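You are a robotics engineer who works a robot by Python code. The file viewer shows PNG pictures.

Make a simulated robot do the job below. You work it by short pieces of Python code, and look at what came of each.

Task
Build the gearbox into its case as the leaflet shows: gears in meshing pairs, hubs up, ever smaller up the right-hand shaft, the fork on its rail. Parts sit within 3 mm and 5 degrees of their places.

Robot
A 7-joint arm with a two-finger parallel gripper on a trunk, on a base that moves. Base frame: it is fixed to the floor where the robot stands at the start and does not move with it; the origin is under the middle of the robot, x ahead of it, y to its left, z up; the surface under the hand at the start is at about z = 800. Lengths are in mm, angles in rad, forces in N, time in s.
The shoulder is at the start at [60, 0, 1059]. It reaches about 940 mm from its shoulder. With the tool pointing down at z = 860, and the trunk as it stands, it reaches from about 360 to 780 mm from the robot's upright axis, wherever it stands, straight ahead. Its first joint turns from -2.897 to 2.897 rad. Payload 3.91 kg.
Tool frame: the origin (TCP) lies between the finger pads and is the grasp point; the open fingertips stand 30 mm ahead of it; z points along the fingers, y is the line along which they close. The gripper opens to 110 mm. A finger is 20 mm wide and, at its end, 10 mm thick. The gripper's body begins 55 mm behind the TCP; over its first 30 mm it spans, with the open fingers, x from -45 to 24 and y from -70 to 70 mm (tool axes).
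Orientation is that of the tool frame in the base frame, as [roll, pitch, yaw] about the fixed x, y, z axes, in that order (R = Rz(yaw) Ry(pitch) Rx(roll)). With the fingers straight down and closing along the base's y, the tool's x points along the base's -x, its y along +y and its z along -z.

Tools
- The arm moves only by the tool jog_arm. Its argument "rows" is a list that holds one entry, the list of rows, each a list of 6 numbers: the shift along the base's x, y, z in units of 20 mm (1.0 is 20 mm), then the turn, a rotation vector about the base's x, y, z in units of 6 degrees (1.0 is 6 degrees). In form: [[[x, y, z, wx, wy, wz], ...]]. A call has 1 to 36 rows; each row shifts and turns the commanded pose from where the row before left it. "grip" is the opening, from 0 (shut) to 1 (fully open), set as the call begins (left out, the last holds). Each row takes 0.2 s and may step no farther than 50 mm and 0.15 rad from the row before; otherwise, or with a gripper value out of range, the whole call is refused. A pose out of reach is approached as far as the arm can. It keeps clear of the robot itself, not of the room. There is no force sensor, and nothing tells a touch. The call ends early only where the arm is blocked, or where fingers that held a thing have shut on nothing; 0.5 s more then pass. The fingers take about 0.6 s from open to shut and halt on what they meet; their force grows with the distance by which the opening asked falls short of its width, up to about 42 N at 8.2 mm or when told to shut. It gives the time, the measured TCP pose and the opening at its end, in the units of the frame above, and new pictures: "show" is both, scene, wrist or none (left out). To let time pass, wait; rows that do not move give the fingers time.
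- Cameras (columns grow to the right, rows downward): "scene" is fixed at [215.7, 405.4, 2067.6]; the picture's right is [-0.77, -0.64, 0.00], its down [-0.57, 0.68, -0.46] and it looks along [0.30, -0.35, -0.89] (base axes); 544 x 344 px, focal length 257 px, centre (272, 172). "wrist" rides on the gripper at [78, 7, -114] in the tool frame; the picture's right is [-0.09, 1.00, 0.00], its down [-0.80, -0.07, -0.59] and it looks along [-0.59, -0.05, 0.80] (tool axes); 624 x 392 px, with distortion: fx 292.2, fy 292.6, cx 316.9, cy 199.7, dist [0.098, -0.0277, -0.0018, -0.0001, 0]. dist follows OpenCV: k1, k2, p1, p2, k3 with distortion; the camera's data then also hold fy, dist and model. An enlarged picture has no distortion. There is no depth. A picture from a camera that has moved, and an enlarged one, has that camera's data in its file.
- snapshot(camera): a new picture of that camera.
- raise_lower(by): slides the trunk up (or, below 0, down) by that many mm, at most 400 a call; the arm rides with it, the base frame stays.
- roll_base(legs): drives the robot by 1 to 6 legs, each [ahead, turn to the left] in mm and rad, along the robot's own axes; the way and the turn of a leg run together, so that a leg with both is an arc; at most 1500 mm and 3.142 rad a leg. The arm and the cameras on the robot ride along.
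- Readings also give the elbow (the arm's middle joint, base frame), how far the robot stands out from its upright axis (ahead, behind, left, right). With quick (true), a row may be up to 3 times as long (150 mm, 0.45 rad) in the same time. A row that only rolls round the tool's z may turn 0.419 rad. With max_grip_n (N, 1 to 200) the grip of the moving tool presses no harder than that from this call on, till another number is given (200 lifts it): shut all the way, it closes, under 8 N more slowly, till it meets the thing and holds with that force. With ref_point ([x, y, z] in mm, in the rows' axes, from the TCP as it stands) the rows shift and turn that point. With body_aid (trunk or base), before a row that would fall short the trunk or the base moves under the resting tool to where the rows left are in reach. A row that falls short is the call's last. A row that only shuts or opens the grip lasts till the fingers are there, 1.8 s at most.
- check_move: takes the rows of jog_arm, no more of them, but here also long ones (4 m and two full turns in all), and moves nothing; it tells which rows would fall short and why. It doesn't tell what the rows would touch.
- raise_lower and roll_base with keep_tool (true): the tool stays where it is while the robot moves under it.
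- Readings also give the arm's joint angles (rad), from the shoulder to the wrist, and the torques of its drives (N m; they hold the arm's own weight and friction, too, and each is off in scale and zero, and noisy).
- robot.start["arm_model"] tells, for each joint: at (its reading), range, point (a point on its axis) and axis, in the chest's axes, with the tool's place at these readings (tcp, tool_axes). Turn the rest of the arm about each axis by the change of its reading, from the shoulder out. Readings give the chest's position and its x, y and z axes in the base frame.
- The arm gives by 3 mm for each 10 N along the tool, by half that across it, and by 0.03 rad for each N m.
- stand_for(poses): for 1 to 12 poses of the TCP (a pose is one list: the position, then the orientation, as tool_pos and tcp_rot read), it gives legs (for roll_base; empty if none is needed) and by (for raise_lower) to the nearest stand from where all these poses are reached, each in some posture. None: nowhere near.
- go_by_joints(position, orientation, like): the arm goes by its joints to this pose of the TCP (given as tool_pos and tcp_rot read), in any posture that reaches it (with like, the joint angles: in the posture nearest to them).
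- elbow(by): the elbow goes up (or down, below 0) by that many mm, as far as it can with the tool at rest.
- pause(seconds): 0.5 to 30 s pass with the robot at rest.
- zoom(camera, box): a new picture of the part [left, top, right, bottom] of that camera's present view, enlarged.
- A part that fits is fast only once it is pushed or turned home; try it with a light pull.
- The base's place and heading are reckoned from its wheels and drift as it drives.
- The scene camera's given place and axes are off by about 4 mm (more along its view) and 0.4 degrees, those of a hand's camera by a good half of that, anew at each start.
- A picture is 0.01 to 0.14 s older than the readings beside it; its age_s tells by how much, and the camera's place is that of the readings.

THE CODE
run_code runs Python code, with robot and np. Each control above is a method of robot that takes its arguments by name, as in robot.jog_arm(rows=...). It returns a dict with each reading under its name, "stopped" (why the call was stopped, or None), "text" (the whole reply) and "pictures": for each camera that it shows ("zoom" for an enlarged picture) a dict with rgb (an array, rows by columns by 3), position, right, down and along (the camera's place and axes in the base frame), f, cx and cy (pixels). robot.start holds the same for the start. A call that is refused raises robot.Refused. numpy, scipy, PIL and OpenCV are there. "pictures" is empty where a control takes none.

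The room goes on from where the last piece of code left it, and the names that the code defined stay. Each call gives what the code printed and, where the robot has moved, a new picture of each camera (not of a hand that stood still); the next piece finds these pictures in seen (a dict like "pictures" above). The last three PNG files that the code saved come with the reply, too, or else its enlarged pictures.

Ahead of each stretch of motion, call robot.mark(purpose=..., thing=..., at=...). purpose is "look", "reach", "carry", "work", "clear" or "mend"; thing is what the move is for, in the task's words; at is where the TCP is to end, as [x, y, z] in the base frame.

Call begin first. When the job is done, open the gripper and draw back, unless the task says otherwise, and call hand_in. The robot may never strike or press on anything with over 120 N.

Request:
begin()

```text
The code runs in /workdir/runs/start0.
clock: 0.0
tool_pos: [447.4, -164.0, 1168.5]
tcp_rot: [-3.141, 0.0, 3.14]
width: 109.9
joint angles: [0.112, 0.101, -0.312, 1.752, 0.031, 1.293, -0.431]
joint torques: [0.96, -11.59, 0.15, -7.46, -0.06, -0.05, -0.07]
elbow: [131.6, -22.1, 1430.9]
trunk travel left (down, up): [-504.0, 106.0]
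robot x, y, heading: [0.1, 0.7, -0.001]
stands out: [500.0, 250.0, 258.0, 258.0]
chest position: [-0.7, -0.9, 1059.9]
chest axes: [[1.0, 0.0, 0.0], [0.0, 1.0, 0.0], [0.0, 0.0, 1.0]]
at 0 s; pictures: scene, wrist
```

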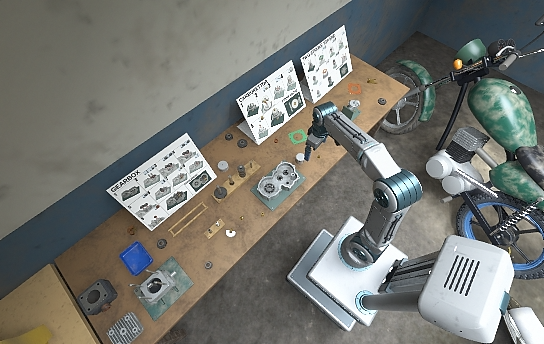

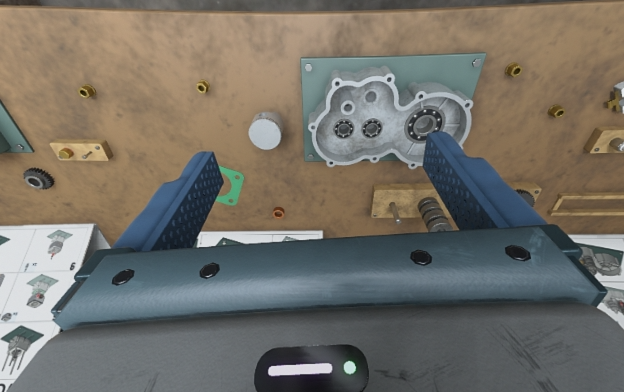

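```python
from PIL import Image
print(robot.start.keys())
print(robot.start['text'])
print(robot.start['arm_model'])
r=robot.zoom(camera='scene', box=[100,130,220,235])
p=r['pictures']['zoom']; print({k:(v if k!='rgb' else v.shape) for k,v in p.items()})
r=robot.zoom(camera='scene', box=[195,130,315,250])
for k,p in robot.start['pictures'].items(): print(k,{kk:(v if kk!='rgb' else v.shape) for kk,v in p.items()})
```

```text
dict_keys(['stopped', 'text', 'clock', 'tool_pos', 'tcp_rot', 'width', 'joint angles', 'joint torques', 'elbow', 'trunk travel left (down, up)', 'robot x, y, heading', 'stands out', 'chest position', 'chest axes', 'pictures', 'arm_model'])
clock: 0.0
tool_pos: [447.4, -164.0, 1168.5]
tcp_rot: [-3.141, 0.0, 3.14]
width: 109.9
joint angles: [0.112, 0.101, -0.312, 1.752, 0.031, 1.293, -0.431]
joint torques: [0.96, -11.59, 0.15, -7.46, -0.06, -0.05, -0.07]
elbow: [131.6, -22.1, 1430.9]
trunk travel left (down, up): [-504.0, 106.0]
robot x, y, heading: [0.1, 0.7, -0.001]
stands out: [500.0, 250.0, 258.0, 258.0]
chest position: [-0.7, -0.9, 1059.9]
chest axes: [[1.0, 0.0, 0.0], [0.0, 1.0, 0.0], [0.0, 0.0, 1.0]]
{'at': [0.11205, 0.10088, -0.31172, 1.75266, 0.03211, 1.29311, -0.43092], 'range': [[-2.86234, 2.86234], [-1.46608, 2.05949], [-2.56563, 2.56563], [0.03491, 2.56563], [-2.86234, 2.86234], [-2.00713, 2.00713], [-3.00197, 3.00197]], 'point': [[60.0, 0.0, -159.9], [60.0, 0.0, 0.1], [71.4, -1.3, 113.5], [132.3, -19.8, 374.5], [240.0, -68.1, 380.1], [448.0, -163.7, 314.9], [448.0, -163.7, 244.9]], 'axis': [[0.0, 0.0, -1.0], [0.1118, 0.9937, 0.0], [0.1, -0.0113, 0.9949], [0.4096, 0.9118, -0.0308], [0.8738, -0.4018, -0.2741], [0.4178, 0.9086, 0.0], [0.0, 0.0, -1.0]], 'slides': [False, False, False, False, False, False, False], 'tcp': [448.0, -163.7, 109.9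], 'tool_axes': [[-1.0, 0.0, 0.0], [0.0, 1.0, 0.0], [0.0, 0.0, -1.0]]}
{'position': array([ 215.7,  405.4, 2067.6]), 'right': array([-0.7669, -0.6417,  0.    ]), 'down': array([-0.5689,  0.68  , -0.4625]), 'along': array([ 0.2968, -0.3547, -0.8866]), 'f': 841.1, 'cx': 638.9, 'cy': 137.6, 'age_s': 0.056, 'rgb': (344, 544, 3)}
scene {'position': array([ 215.7,  405.4, 2067.6]), 'right': array([-0.7669, -0.6417,  0.    ]), 'down': array([-0.5689,  0.68  , -0.4625]), 'along': array([ 0.2968, -0.3547, -0.8866]), 'f': 256.7, 'cx': 272.0, 'cy': 172.0, 'age_s': 0.056, 'rgb': (344, 544, 3)}
wrist {'position': array([ 370.8, -156.1, 1282.7]), 'right': array([0.0883, 0.9961, 0.0017]), 'down': array([ 0.801 , -0.0721,  0.5943]), 'along': array([ 0.5921, -0.0512, -0.8043]), 'f': 292.2, 'cx': 316.9, 'cy': 199.7, 'fy': 292.6, 'dist': array([ 0.098 , -0.0277, -0.0018, -0.0001,  0.    ]), 'model': 'radial', 'age_s': 0.025, 'rgb': (392, 624, 3)}
at 0 s; pictures: 002_zoom.png, 003_zoom.png
```

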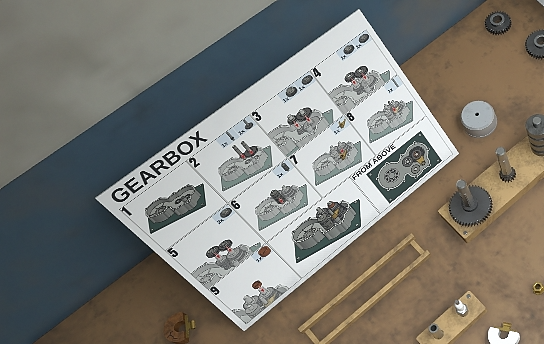

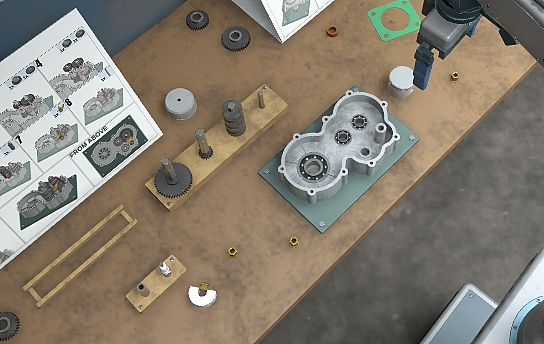

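```python
import cv2, os
S=robot.start['pictures']['scene']
def mosaic(camera, x0,y0,x1,y1, base, k=6):
    W,H=(544,344) if camera=='scene' else (624,392)
    bw,bh=W/k,H/k
    out=np.zeros((int((y1-y0)*k),int((x1-x0)*k),3),np.uint8)
    ys=y0
    while ys<y1:
        xs=x0
        while xs<x1:
            l=min(xs,W-bw); t=min(ys,H-bh)
            p=robot.zoom(camera=camera, box=[l,t,l+bw,t+bh])['pictures']['zoom']
            s=base['f']*k/p['f']
            # out px u' = k*(u-x0), u = base cx + (uz-cxz)/fz*f
            M=np.array([[s,0,k*(base['cx']-x0)-s*p['cx']],[0,s,k*(base['cy']-y0)-s*p['cy']]])
            im=cv2.warpAffine(p['rgb'],M,(out.shape[1],out.shape[0]),flags=cv2.INTER_CUBIC)
            m=cv2.warpAffine(np.ones(p['rgb'].shape[:2],np.uint8),M,(out.shape[1],out.shape[0]),flags=cv2.INTER_NEAREST)
            m=cv2.erode(m,np.ones((5,5),np.uint8))
            out[m>0]=im[m>0]
            xs+=bw-3
        ys+=bh-3
    cam=dict(base); cam.update(rgb=out,f=base['f']*k,cx=k*(base['cx']-x0),cy=k*(base['cy']-y0))
    return cam
p=robot.zoom(camera='scene', box=[100,130,190,187])['pictures']['zoom']
print({k:(v if k!='rgb' else v.shape) for k,v in p.items()})
M0=mosaic('scene',50,20,410,344,S)
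Image.fromarray(M0['rgb']).save('mos0.png')
print(os.getcwd(), os.listdir('.'))
```

```text
{'position': array([ 215.7,  405.4, 2067.6]), 'right': array([-0.7669, -0.6417,  0.    ]), 'down': array([-0.5689,  0.68  , -0.4625]), 'along': array([ 0.2968, -0.3547, -0.8866]), 'f': 1549.4, 'cx': 1038.5, 'cy': 253.5, 'age_s': 0.056, 'rgb': (344, 544, 3)}
/workdir/runs/start0 ['now.json', '.link', '.new', '.mark', '.shown', 'printed.txt', 'pics', 'mos0.png']
at 0 s; pictures: none, as the robot has not moved
```

View /workdir/runs/start0/mos0.png

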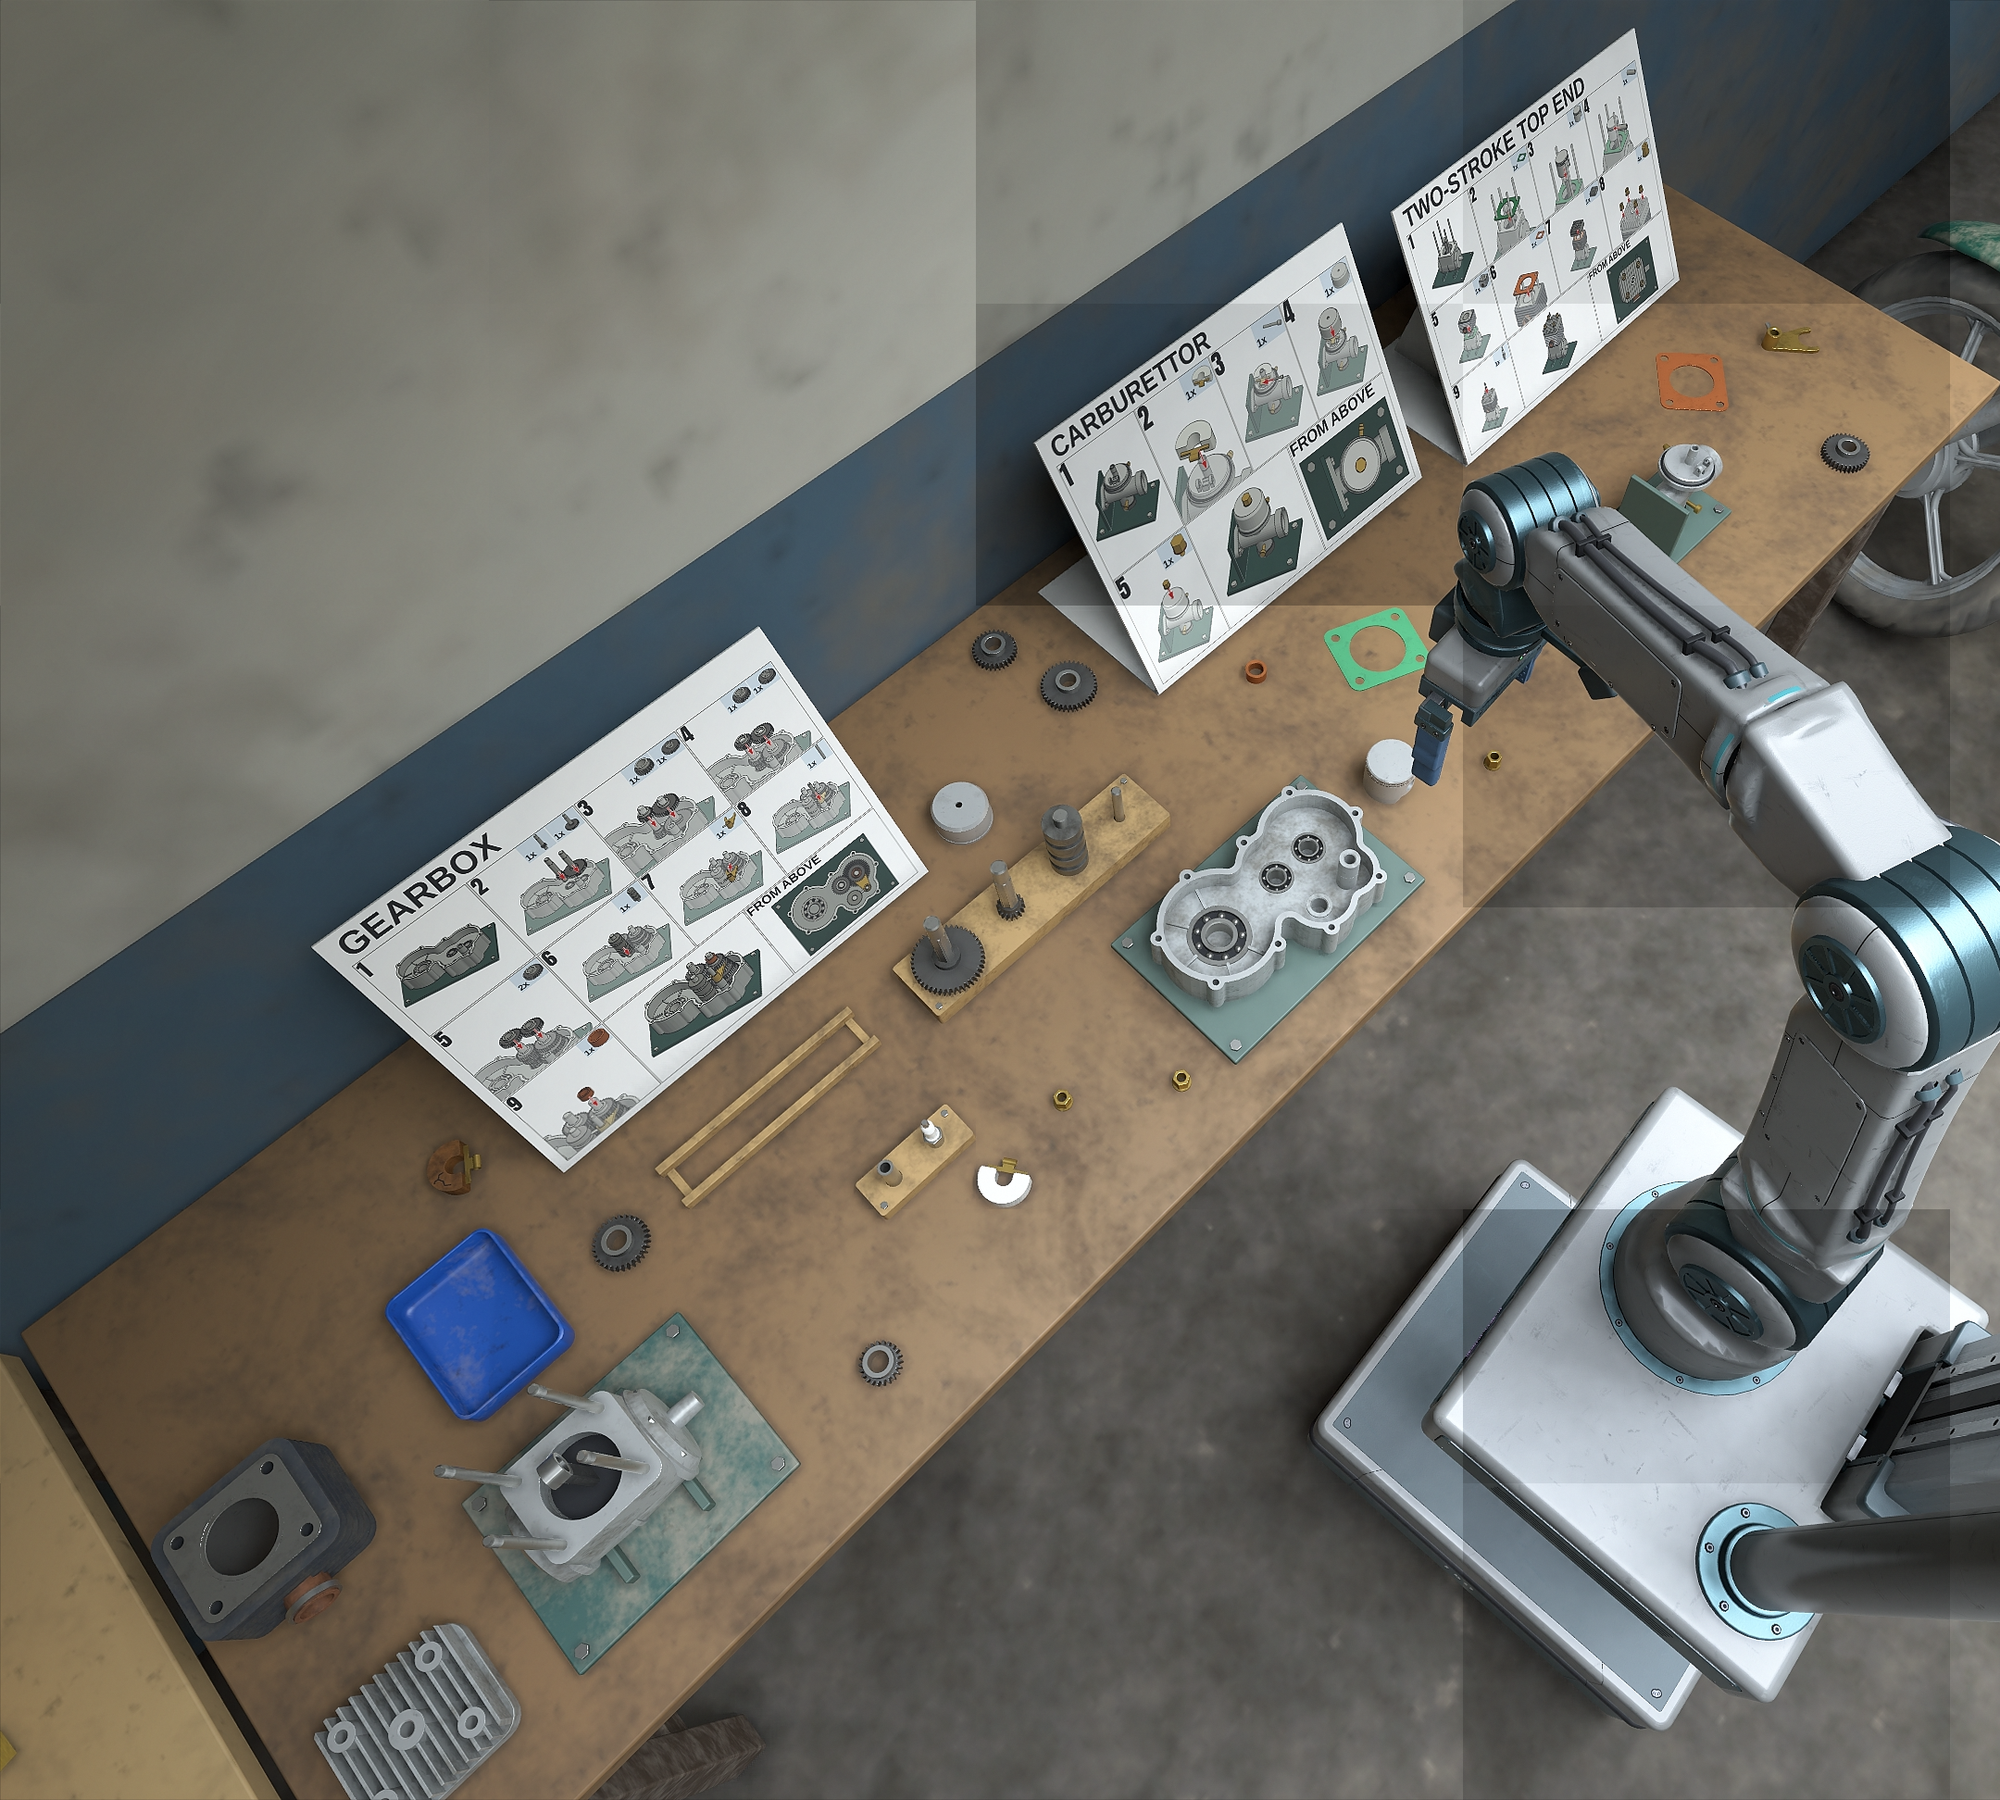

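```python
sc=2160/2022
src=np.float32([[316,957],[767,634],[938,881],[571,1185]])*sc
srcS=src/6+np.array([50,20])
dst=np.float32([[0,0],[2000,0],[2000,1400],[0,1400]])
acc=np.zeros((1400,2000,3));n=0
for i in range(6):
    dx,dy=np.random.rand(2)*5
    x0,y0=int(90+dx),int(122+dy)
    Mi=mosaic('scene',x0,y0,x0+135,y0+112,S)
    Hh=cv2.getPerspectiveTransform(np.float32((srcS-[x0,y0])*6),dst)
    acc+=cv2.warpPerspective(Mi['rgb'],Hh,(2000,1400),flags=cv2.INTER_CUBIC);n+=1
Image.fromarray((acc/n).astype(np.uint8)).save('leaf.png')
```

```text
at 0 s; pictures: leaf.png
```

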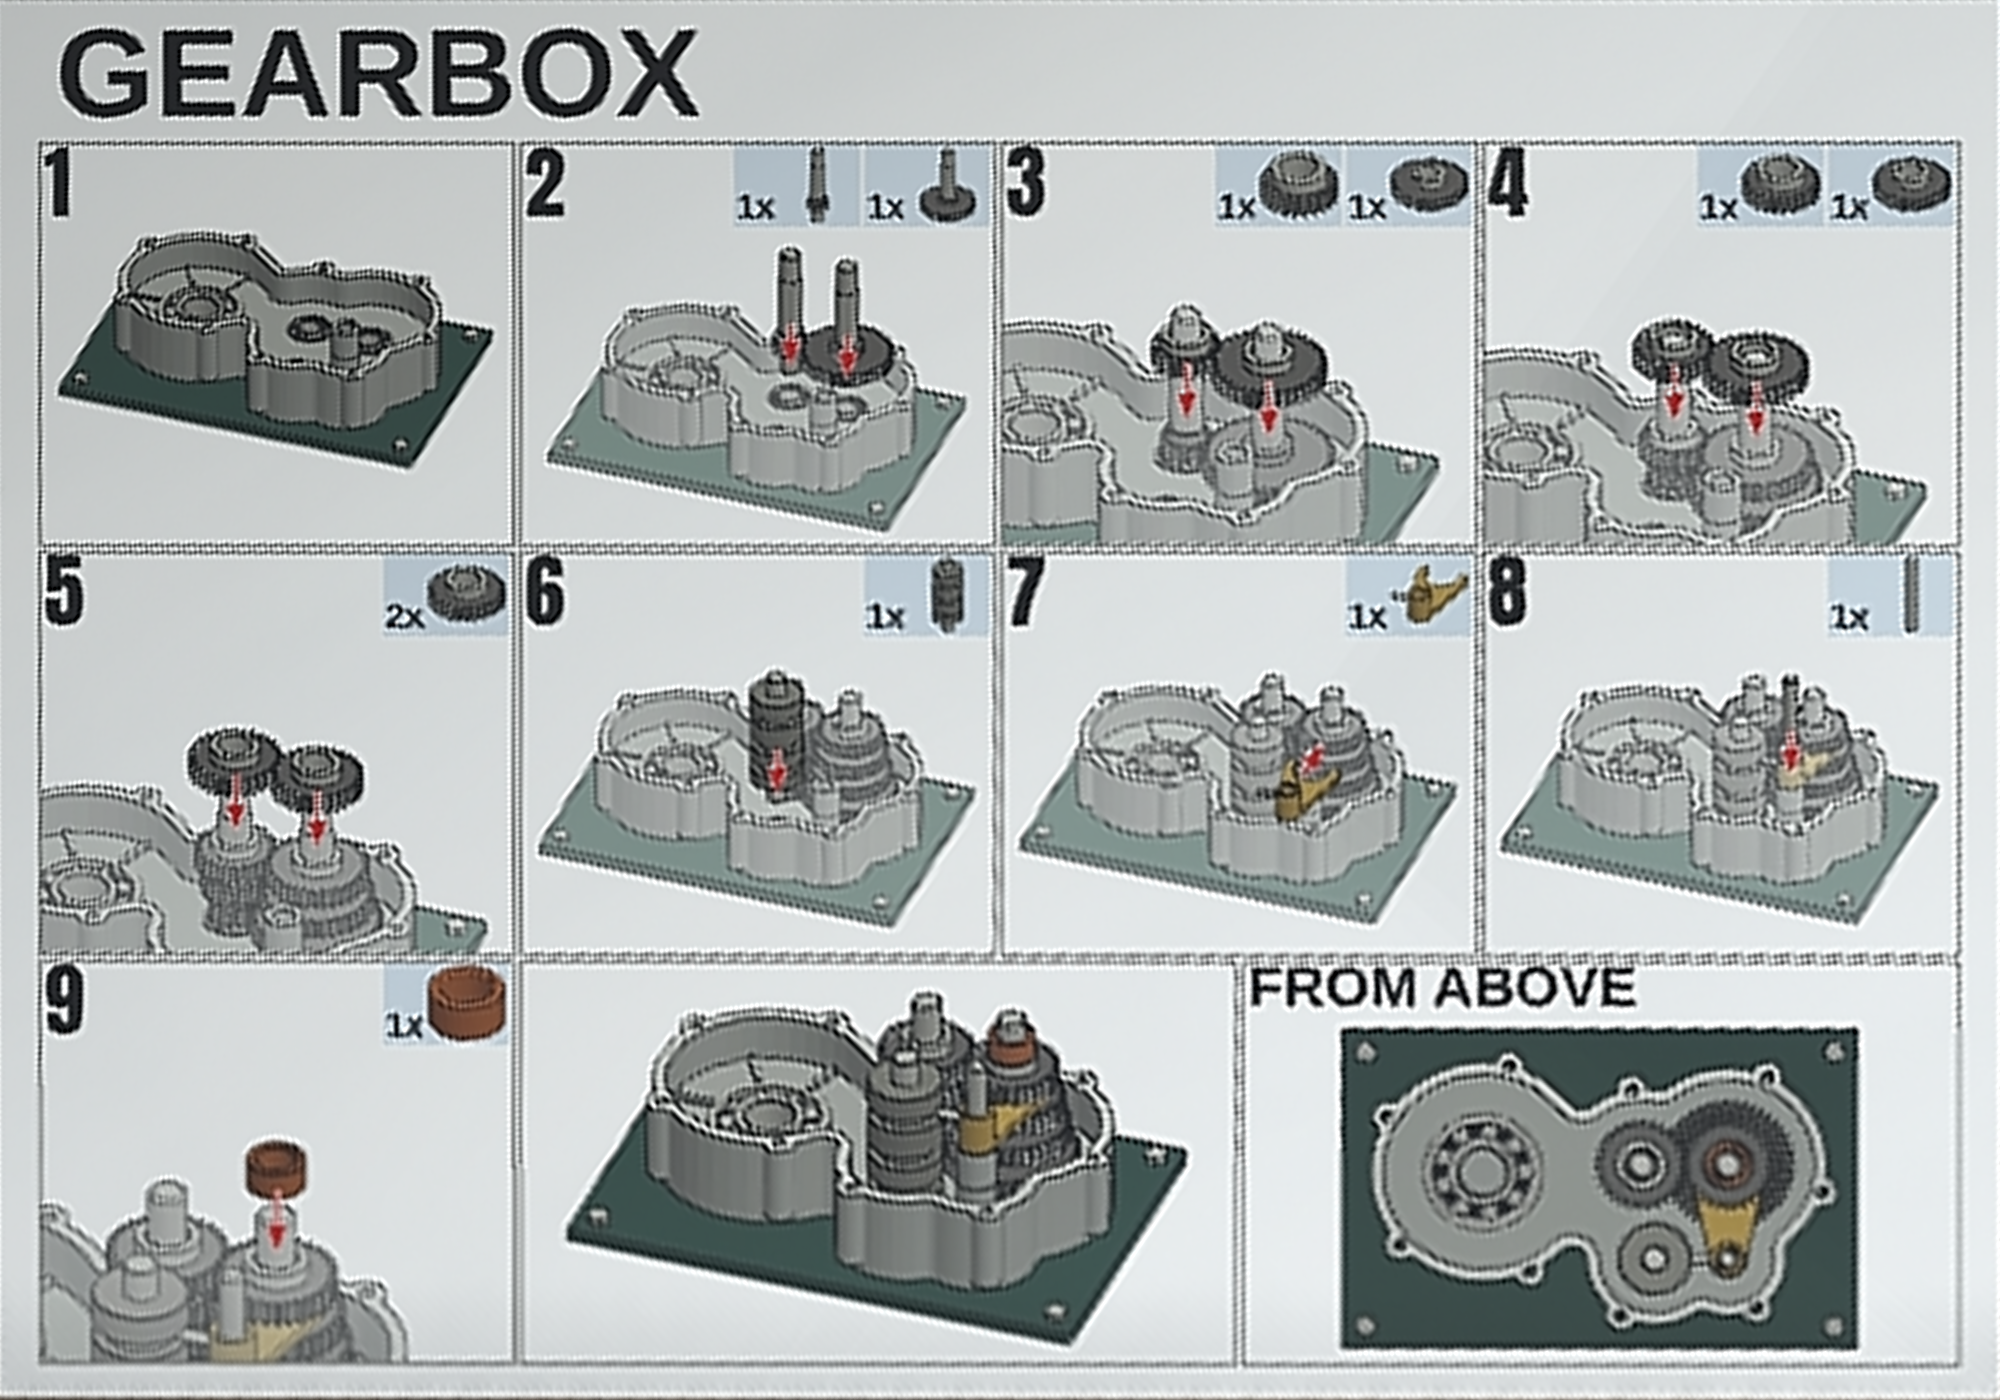

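View /workdir/runs/start0/leaf.png

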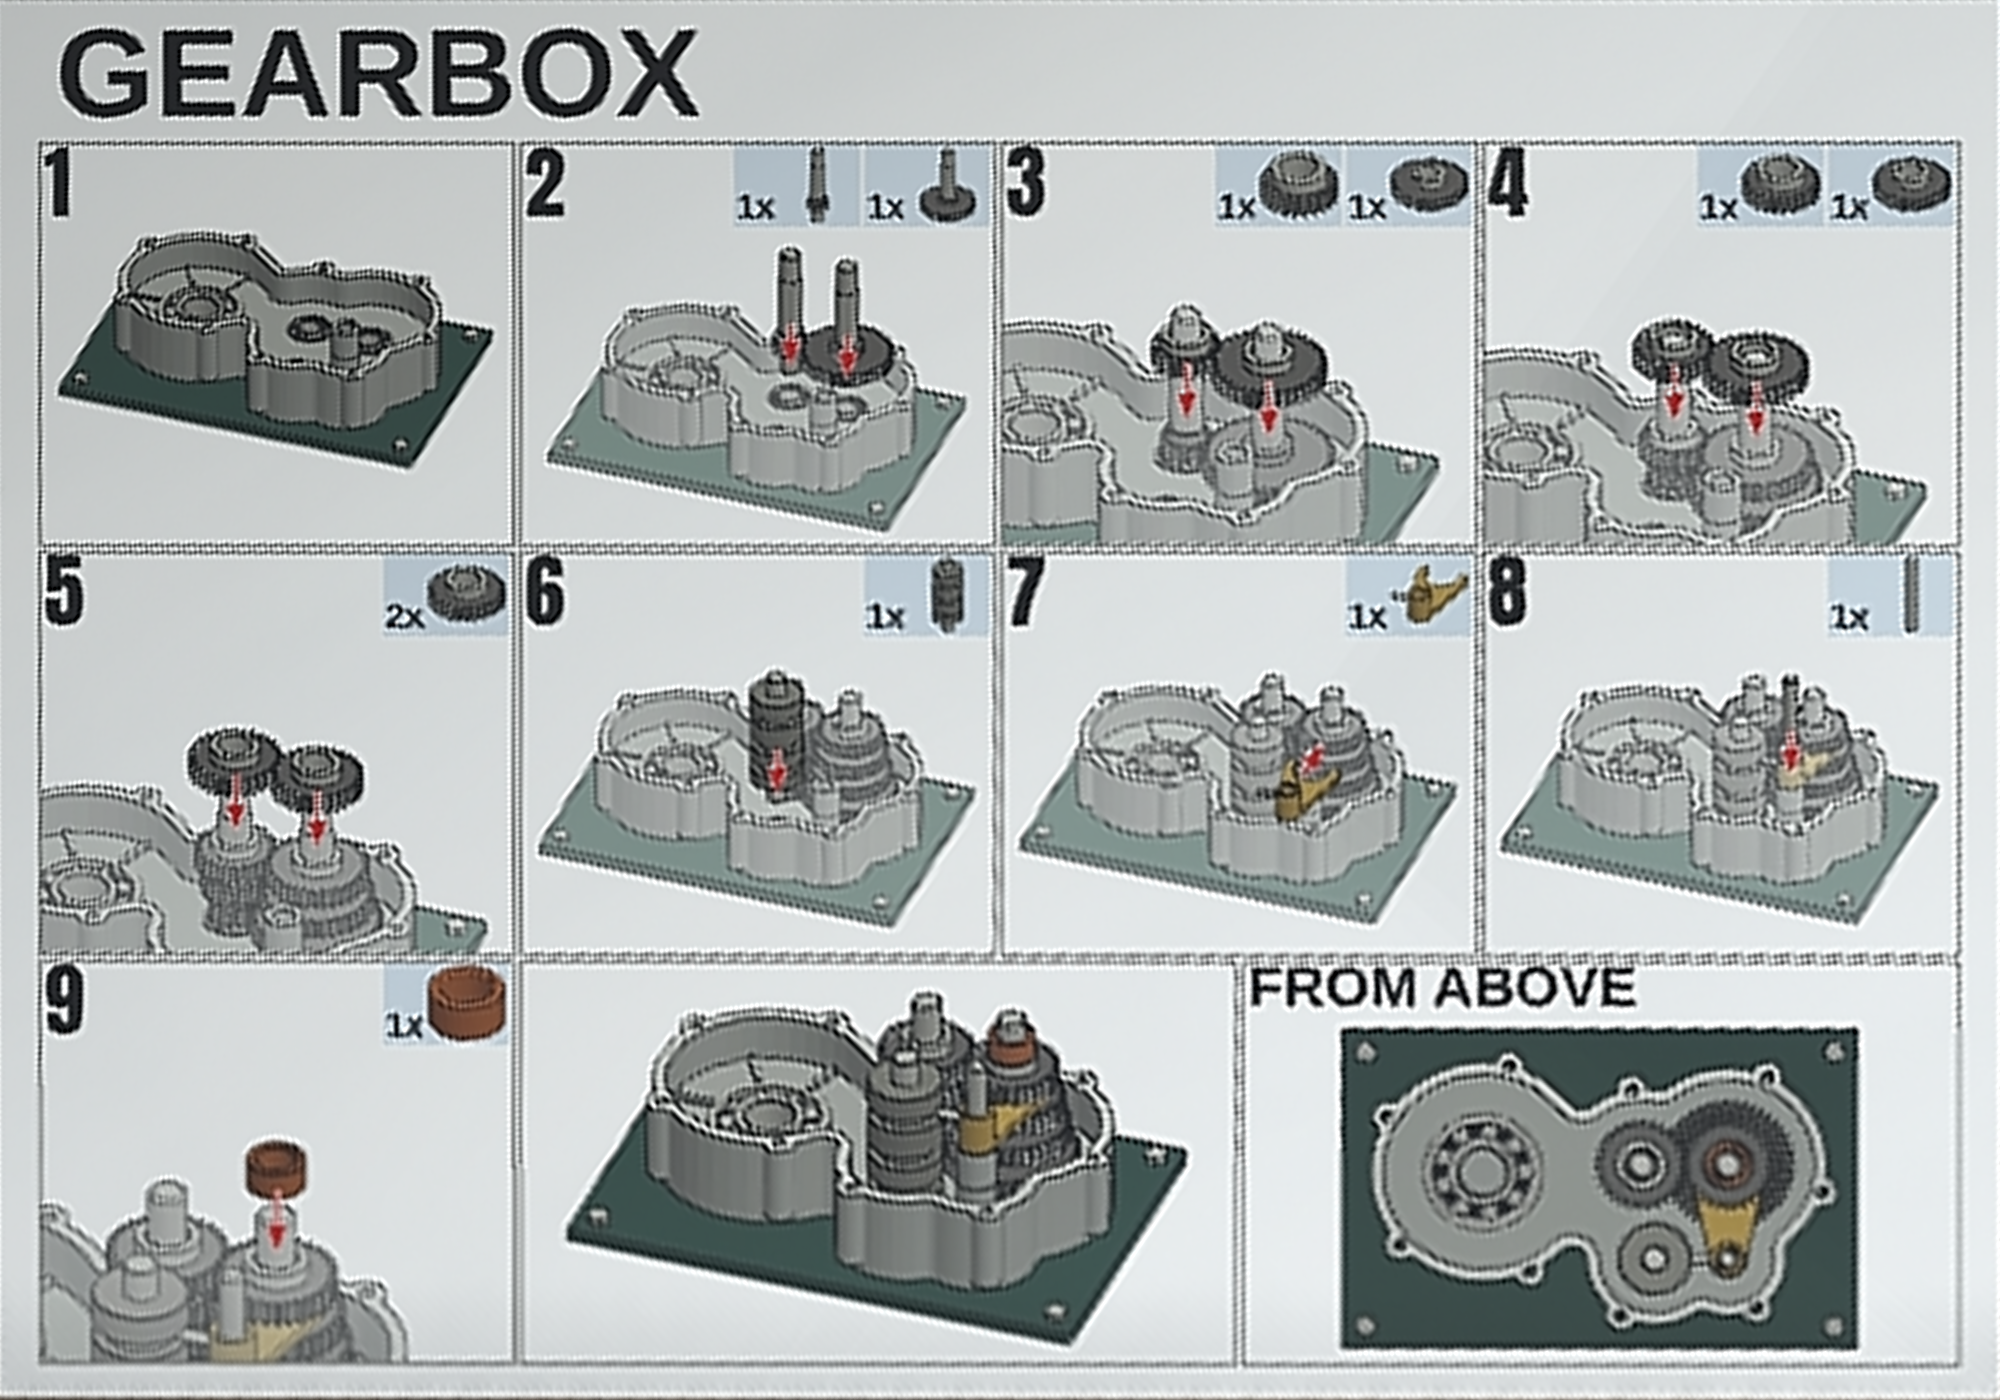

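```python
Wc=robot.start['pictures']['wrist']
W0=mosaic('wrist',0,0,624,260,Wc,k=4)
Image.fromarray(W0['rgb']).save('w0.png')
p=robot.zoom(camera='wrist', box=[300,60,404,170])['pictures']['zoom']
print({k:(v if k!='rgb' else v.shape) for k,v in p.items()})
p=robot.zoom(camera='wrist', box=[0,150,104,215])['pictures']['zoom']
print({k:(v if k!='rgb' else v.shape) for k,v in p.items()})
```

```text
{'position': array([ 370.8, -156.1, 1282.7]), 'right': array([0.0883, 0.9961, 0.0017]), 'down': array([ 0.801 , -0.0721,  0.5943]), 'along': array([ 0.5921, -0.0512, -0.8043]), 'f': 1060.5, 'cx': 186.0, 'cy': 494.9, 'age_s': 0.025, 'rgb': (388, 624, 3)}
{'position': array([ 370.8, -156.1, 1282.7]), 'right': array([0.0883, 0.9961, 0.0017]), 'down': array([ 0.801 , -0.0721,  0.5943]), 'along': array([ 0.5921, -0.0512, -0.8043]), 'f': 1825.0, 'cx': 1872.2, 'cy': 295.2, 'age_s': 0.025, 'rgb': (388, 624, 3)}
at 0 s; pictures: none, as the robot has not moved
```

View /workdir/runs/start0/w0.png

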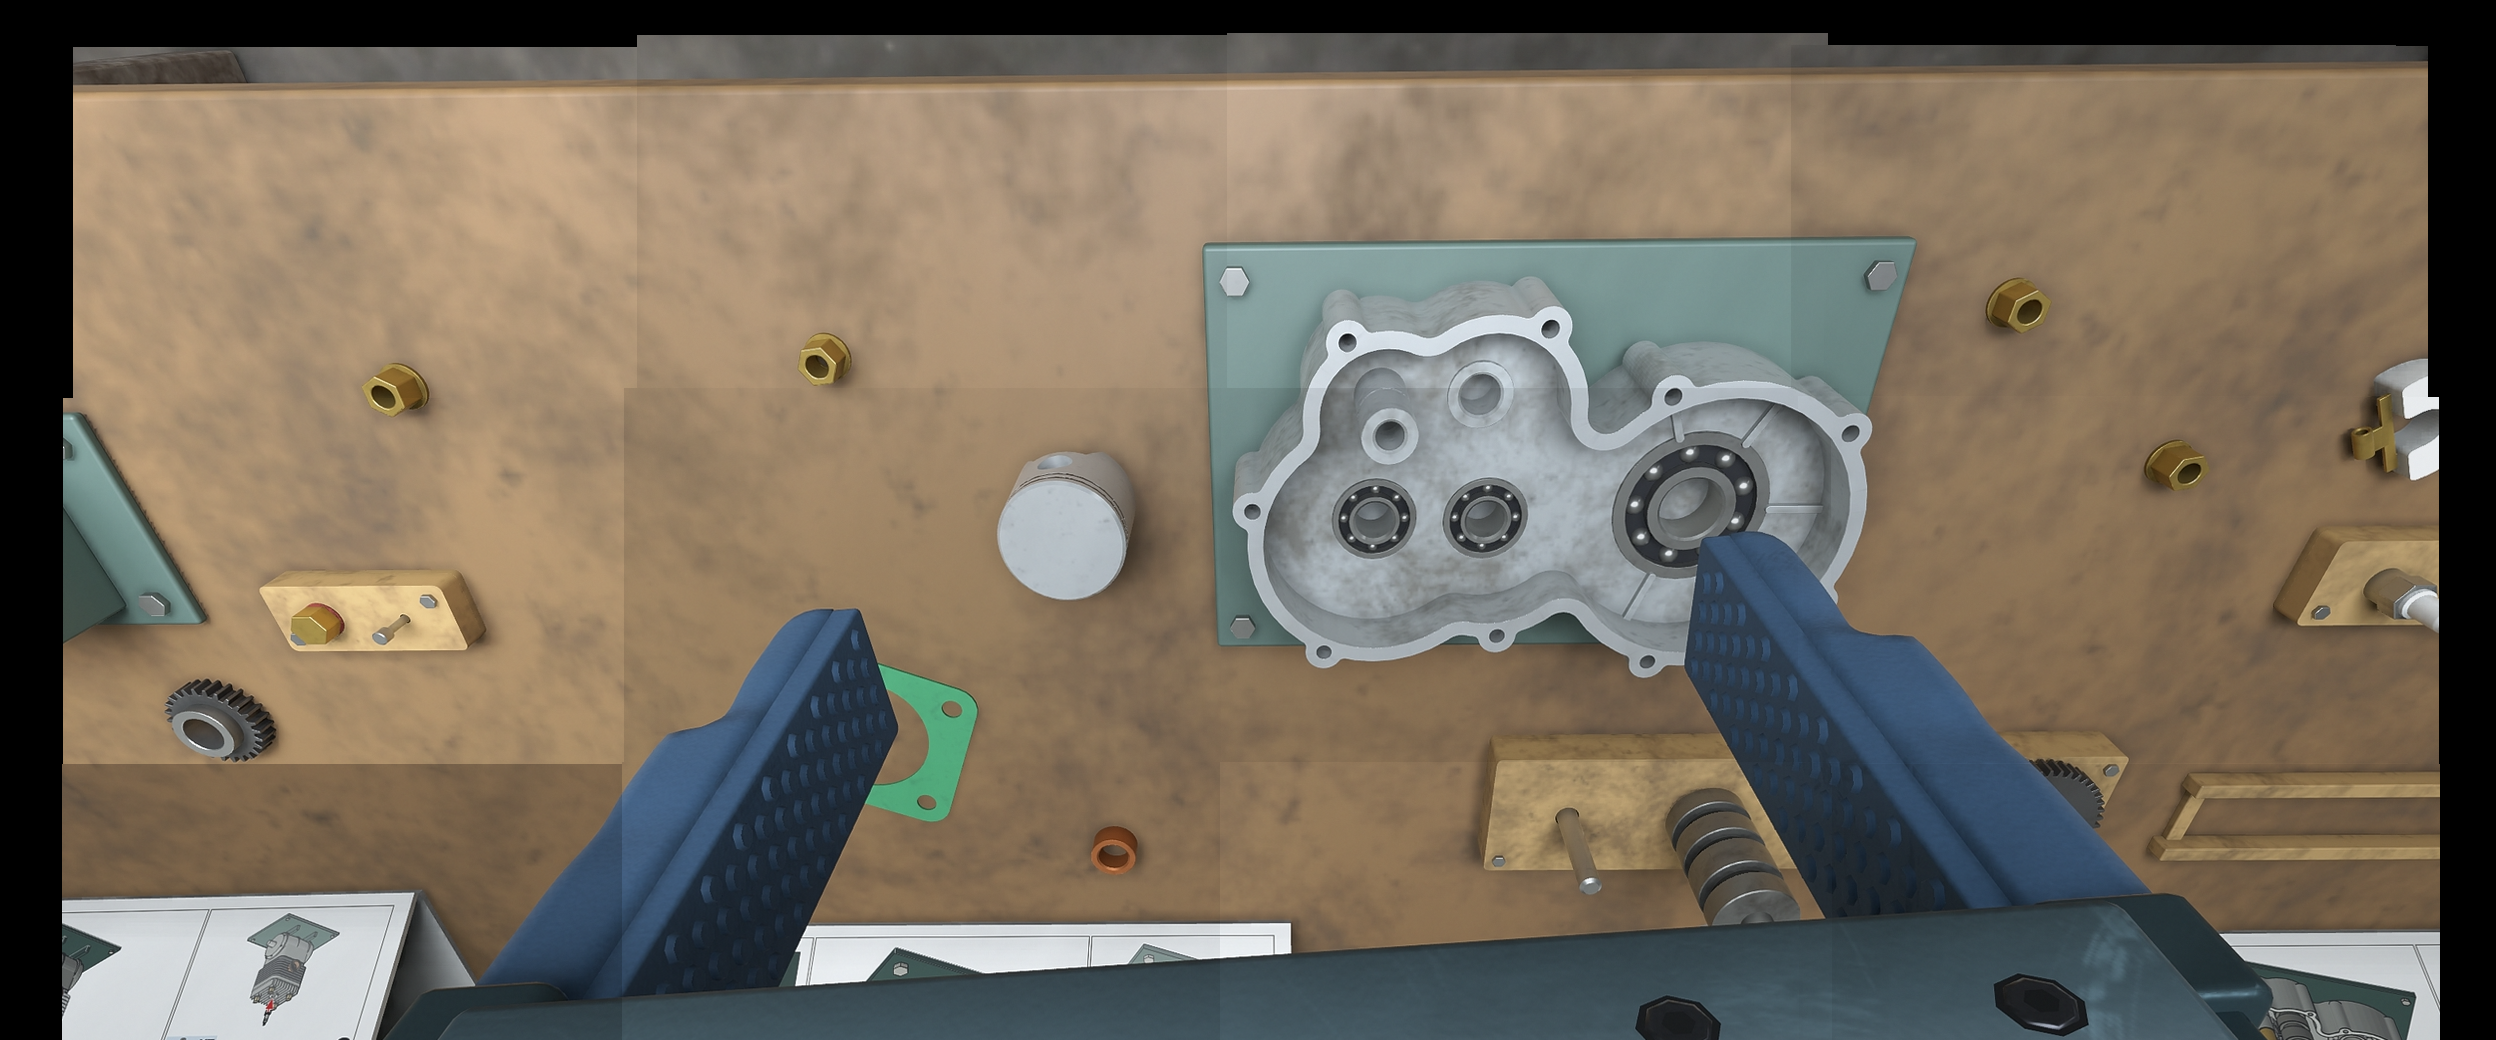

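```python
from scipy.spatial.transform import Rotation as Rot
from scipy.optimize import least_squares
def proj(c,P):
    P=np.asarray(P,float); d=P-c['position']
    z=d@c['along']
    return np.stack([c['cx']-0.5+c['f']*(d@c['right'])/z, c['cy']-0.5+c['f']*(d@c['down'])/z],-1)
def ray(c,u,v):
    d=c['along']+c['right']*(u+0.5-c['cx'])/c['f']+c['down']*(v+0.5-c['cy'])/c['f']
    return d/np.linalg.norm(d)
def unproj(c,u,v,z):
    d=ray(c,u,v); return c['position']+d*(z-c['position'][2])/d[2]
def tri(obs):
    A=np.zeros((3,3));b=np.zeros(3)
    for c,u,v in obs:
        d=ray(c,u,v); Mx=np.eye(3)-np.outer(d,d); A+=Mx; b+=Mx@c['position']
    P=np.linalg.solve(A,b)
    return P,[round(float(np.linalg.norm(np.cross(P-c['position'],ray(c,u,v)))),2) for c,u,v in obs]
def ortho(c,x0,x1,y0,y1,z,s=2,grid=50):
    # up = +x, left = +y
    xs=x1-np.arange(int((x1-x0)*s))/s; ys=y1-np.arange(int((y1-y0)*s))/s
    X,Y=np.meshgrid(xs,ys,indexing='ij')
    uv=proj(c,np.stack([X,Y,np.full_like(X,z)],-1)).astype(np.float32)
    im=cv2.remap(c['rgb'],uv[...,0],uv[...,1],cv2.INTER_CUBIC)
    if grid:
        ov=im.copy()
        for x in np.arange(np.ceil(x0/grid)*grid,x1,grid):
            r=int(round((x1-x)*s)); cv2.line(ov,(0,r),(im.shape[1],r),(0,255,255),1); cv2.putText(im,'%d'%x,(2,r-2),0,0.45,(255,255,0),1);cv2.putText(ov,'%d'%x,(2,r-2),0,0.45,(255,255,0),1)
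        for y in np.arange(np.ceil(y0/grid)*grid,y1,grid):
            q=int(round((y1-y)*s)); cv2.line(ov,(q,0),(q,im.shape[0]),(0,255,255),1); cv2.putText(im,'%d'%y,(q+2,12),0,0.45,(255,255,0),1);cv2.putText(ov,'%d'%y,(q+2,12),0,0.45,(255,255,0),1)
        im=cv2.addWeighted(im,0.72,ov,0.28,0)
    return im
def save(im,n): Image.fromarray(im).save(n)
save(ortho(M0,300,950,-1000,750,800,s=1.15),'o1.png')
save(ortho(W0,330,780,-300,200,815,s=3,grid=20),'o2.png')
save(ortho(M0,330,780,-300,200,815,s=3,grid=20),'o3.png')
```

```text
at 0 s; pictures: o2.png, o3.png
```

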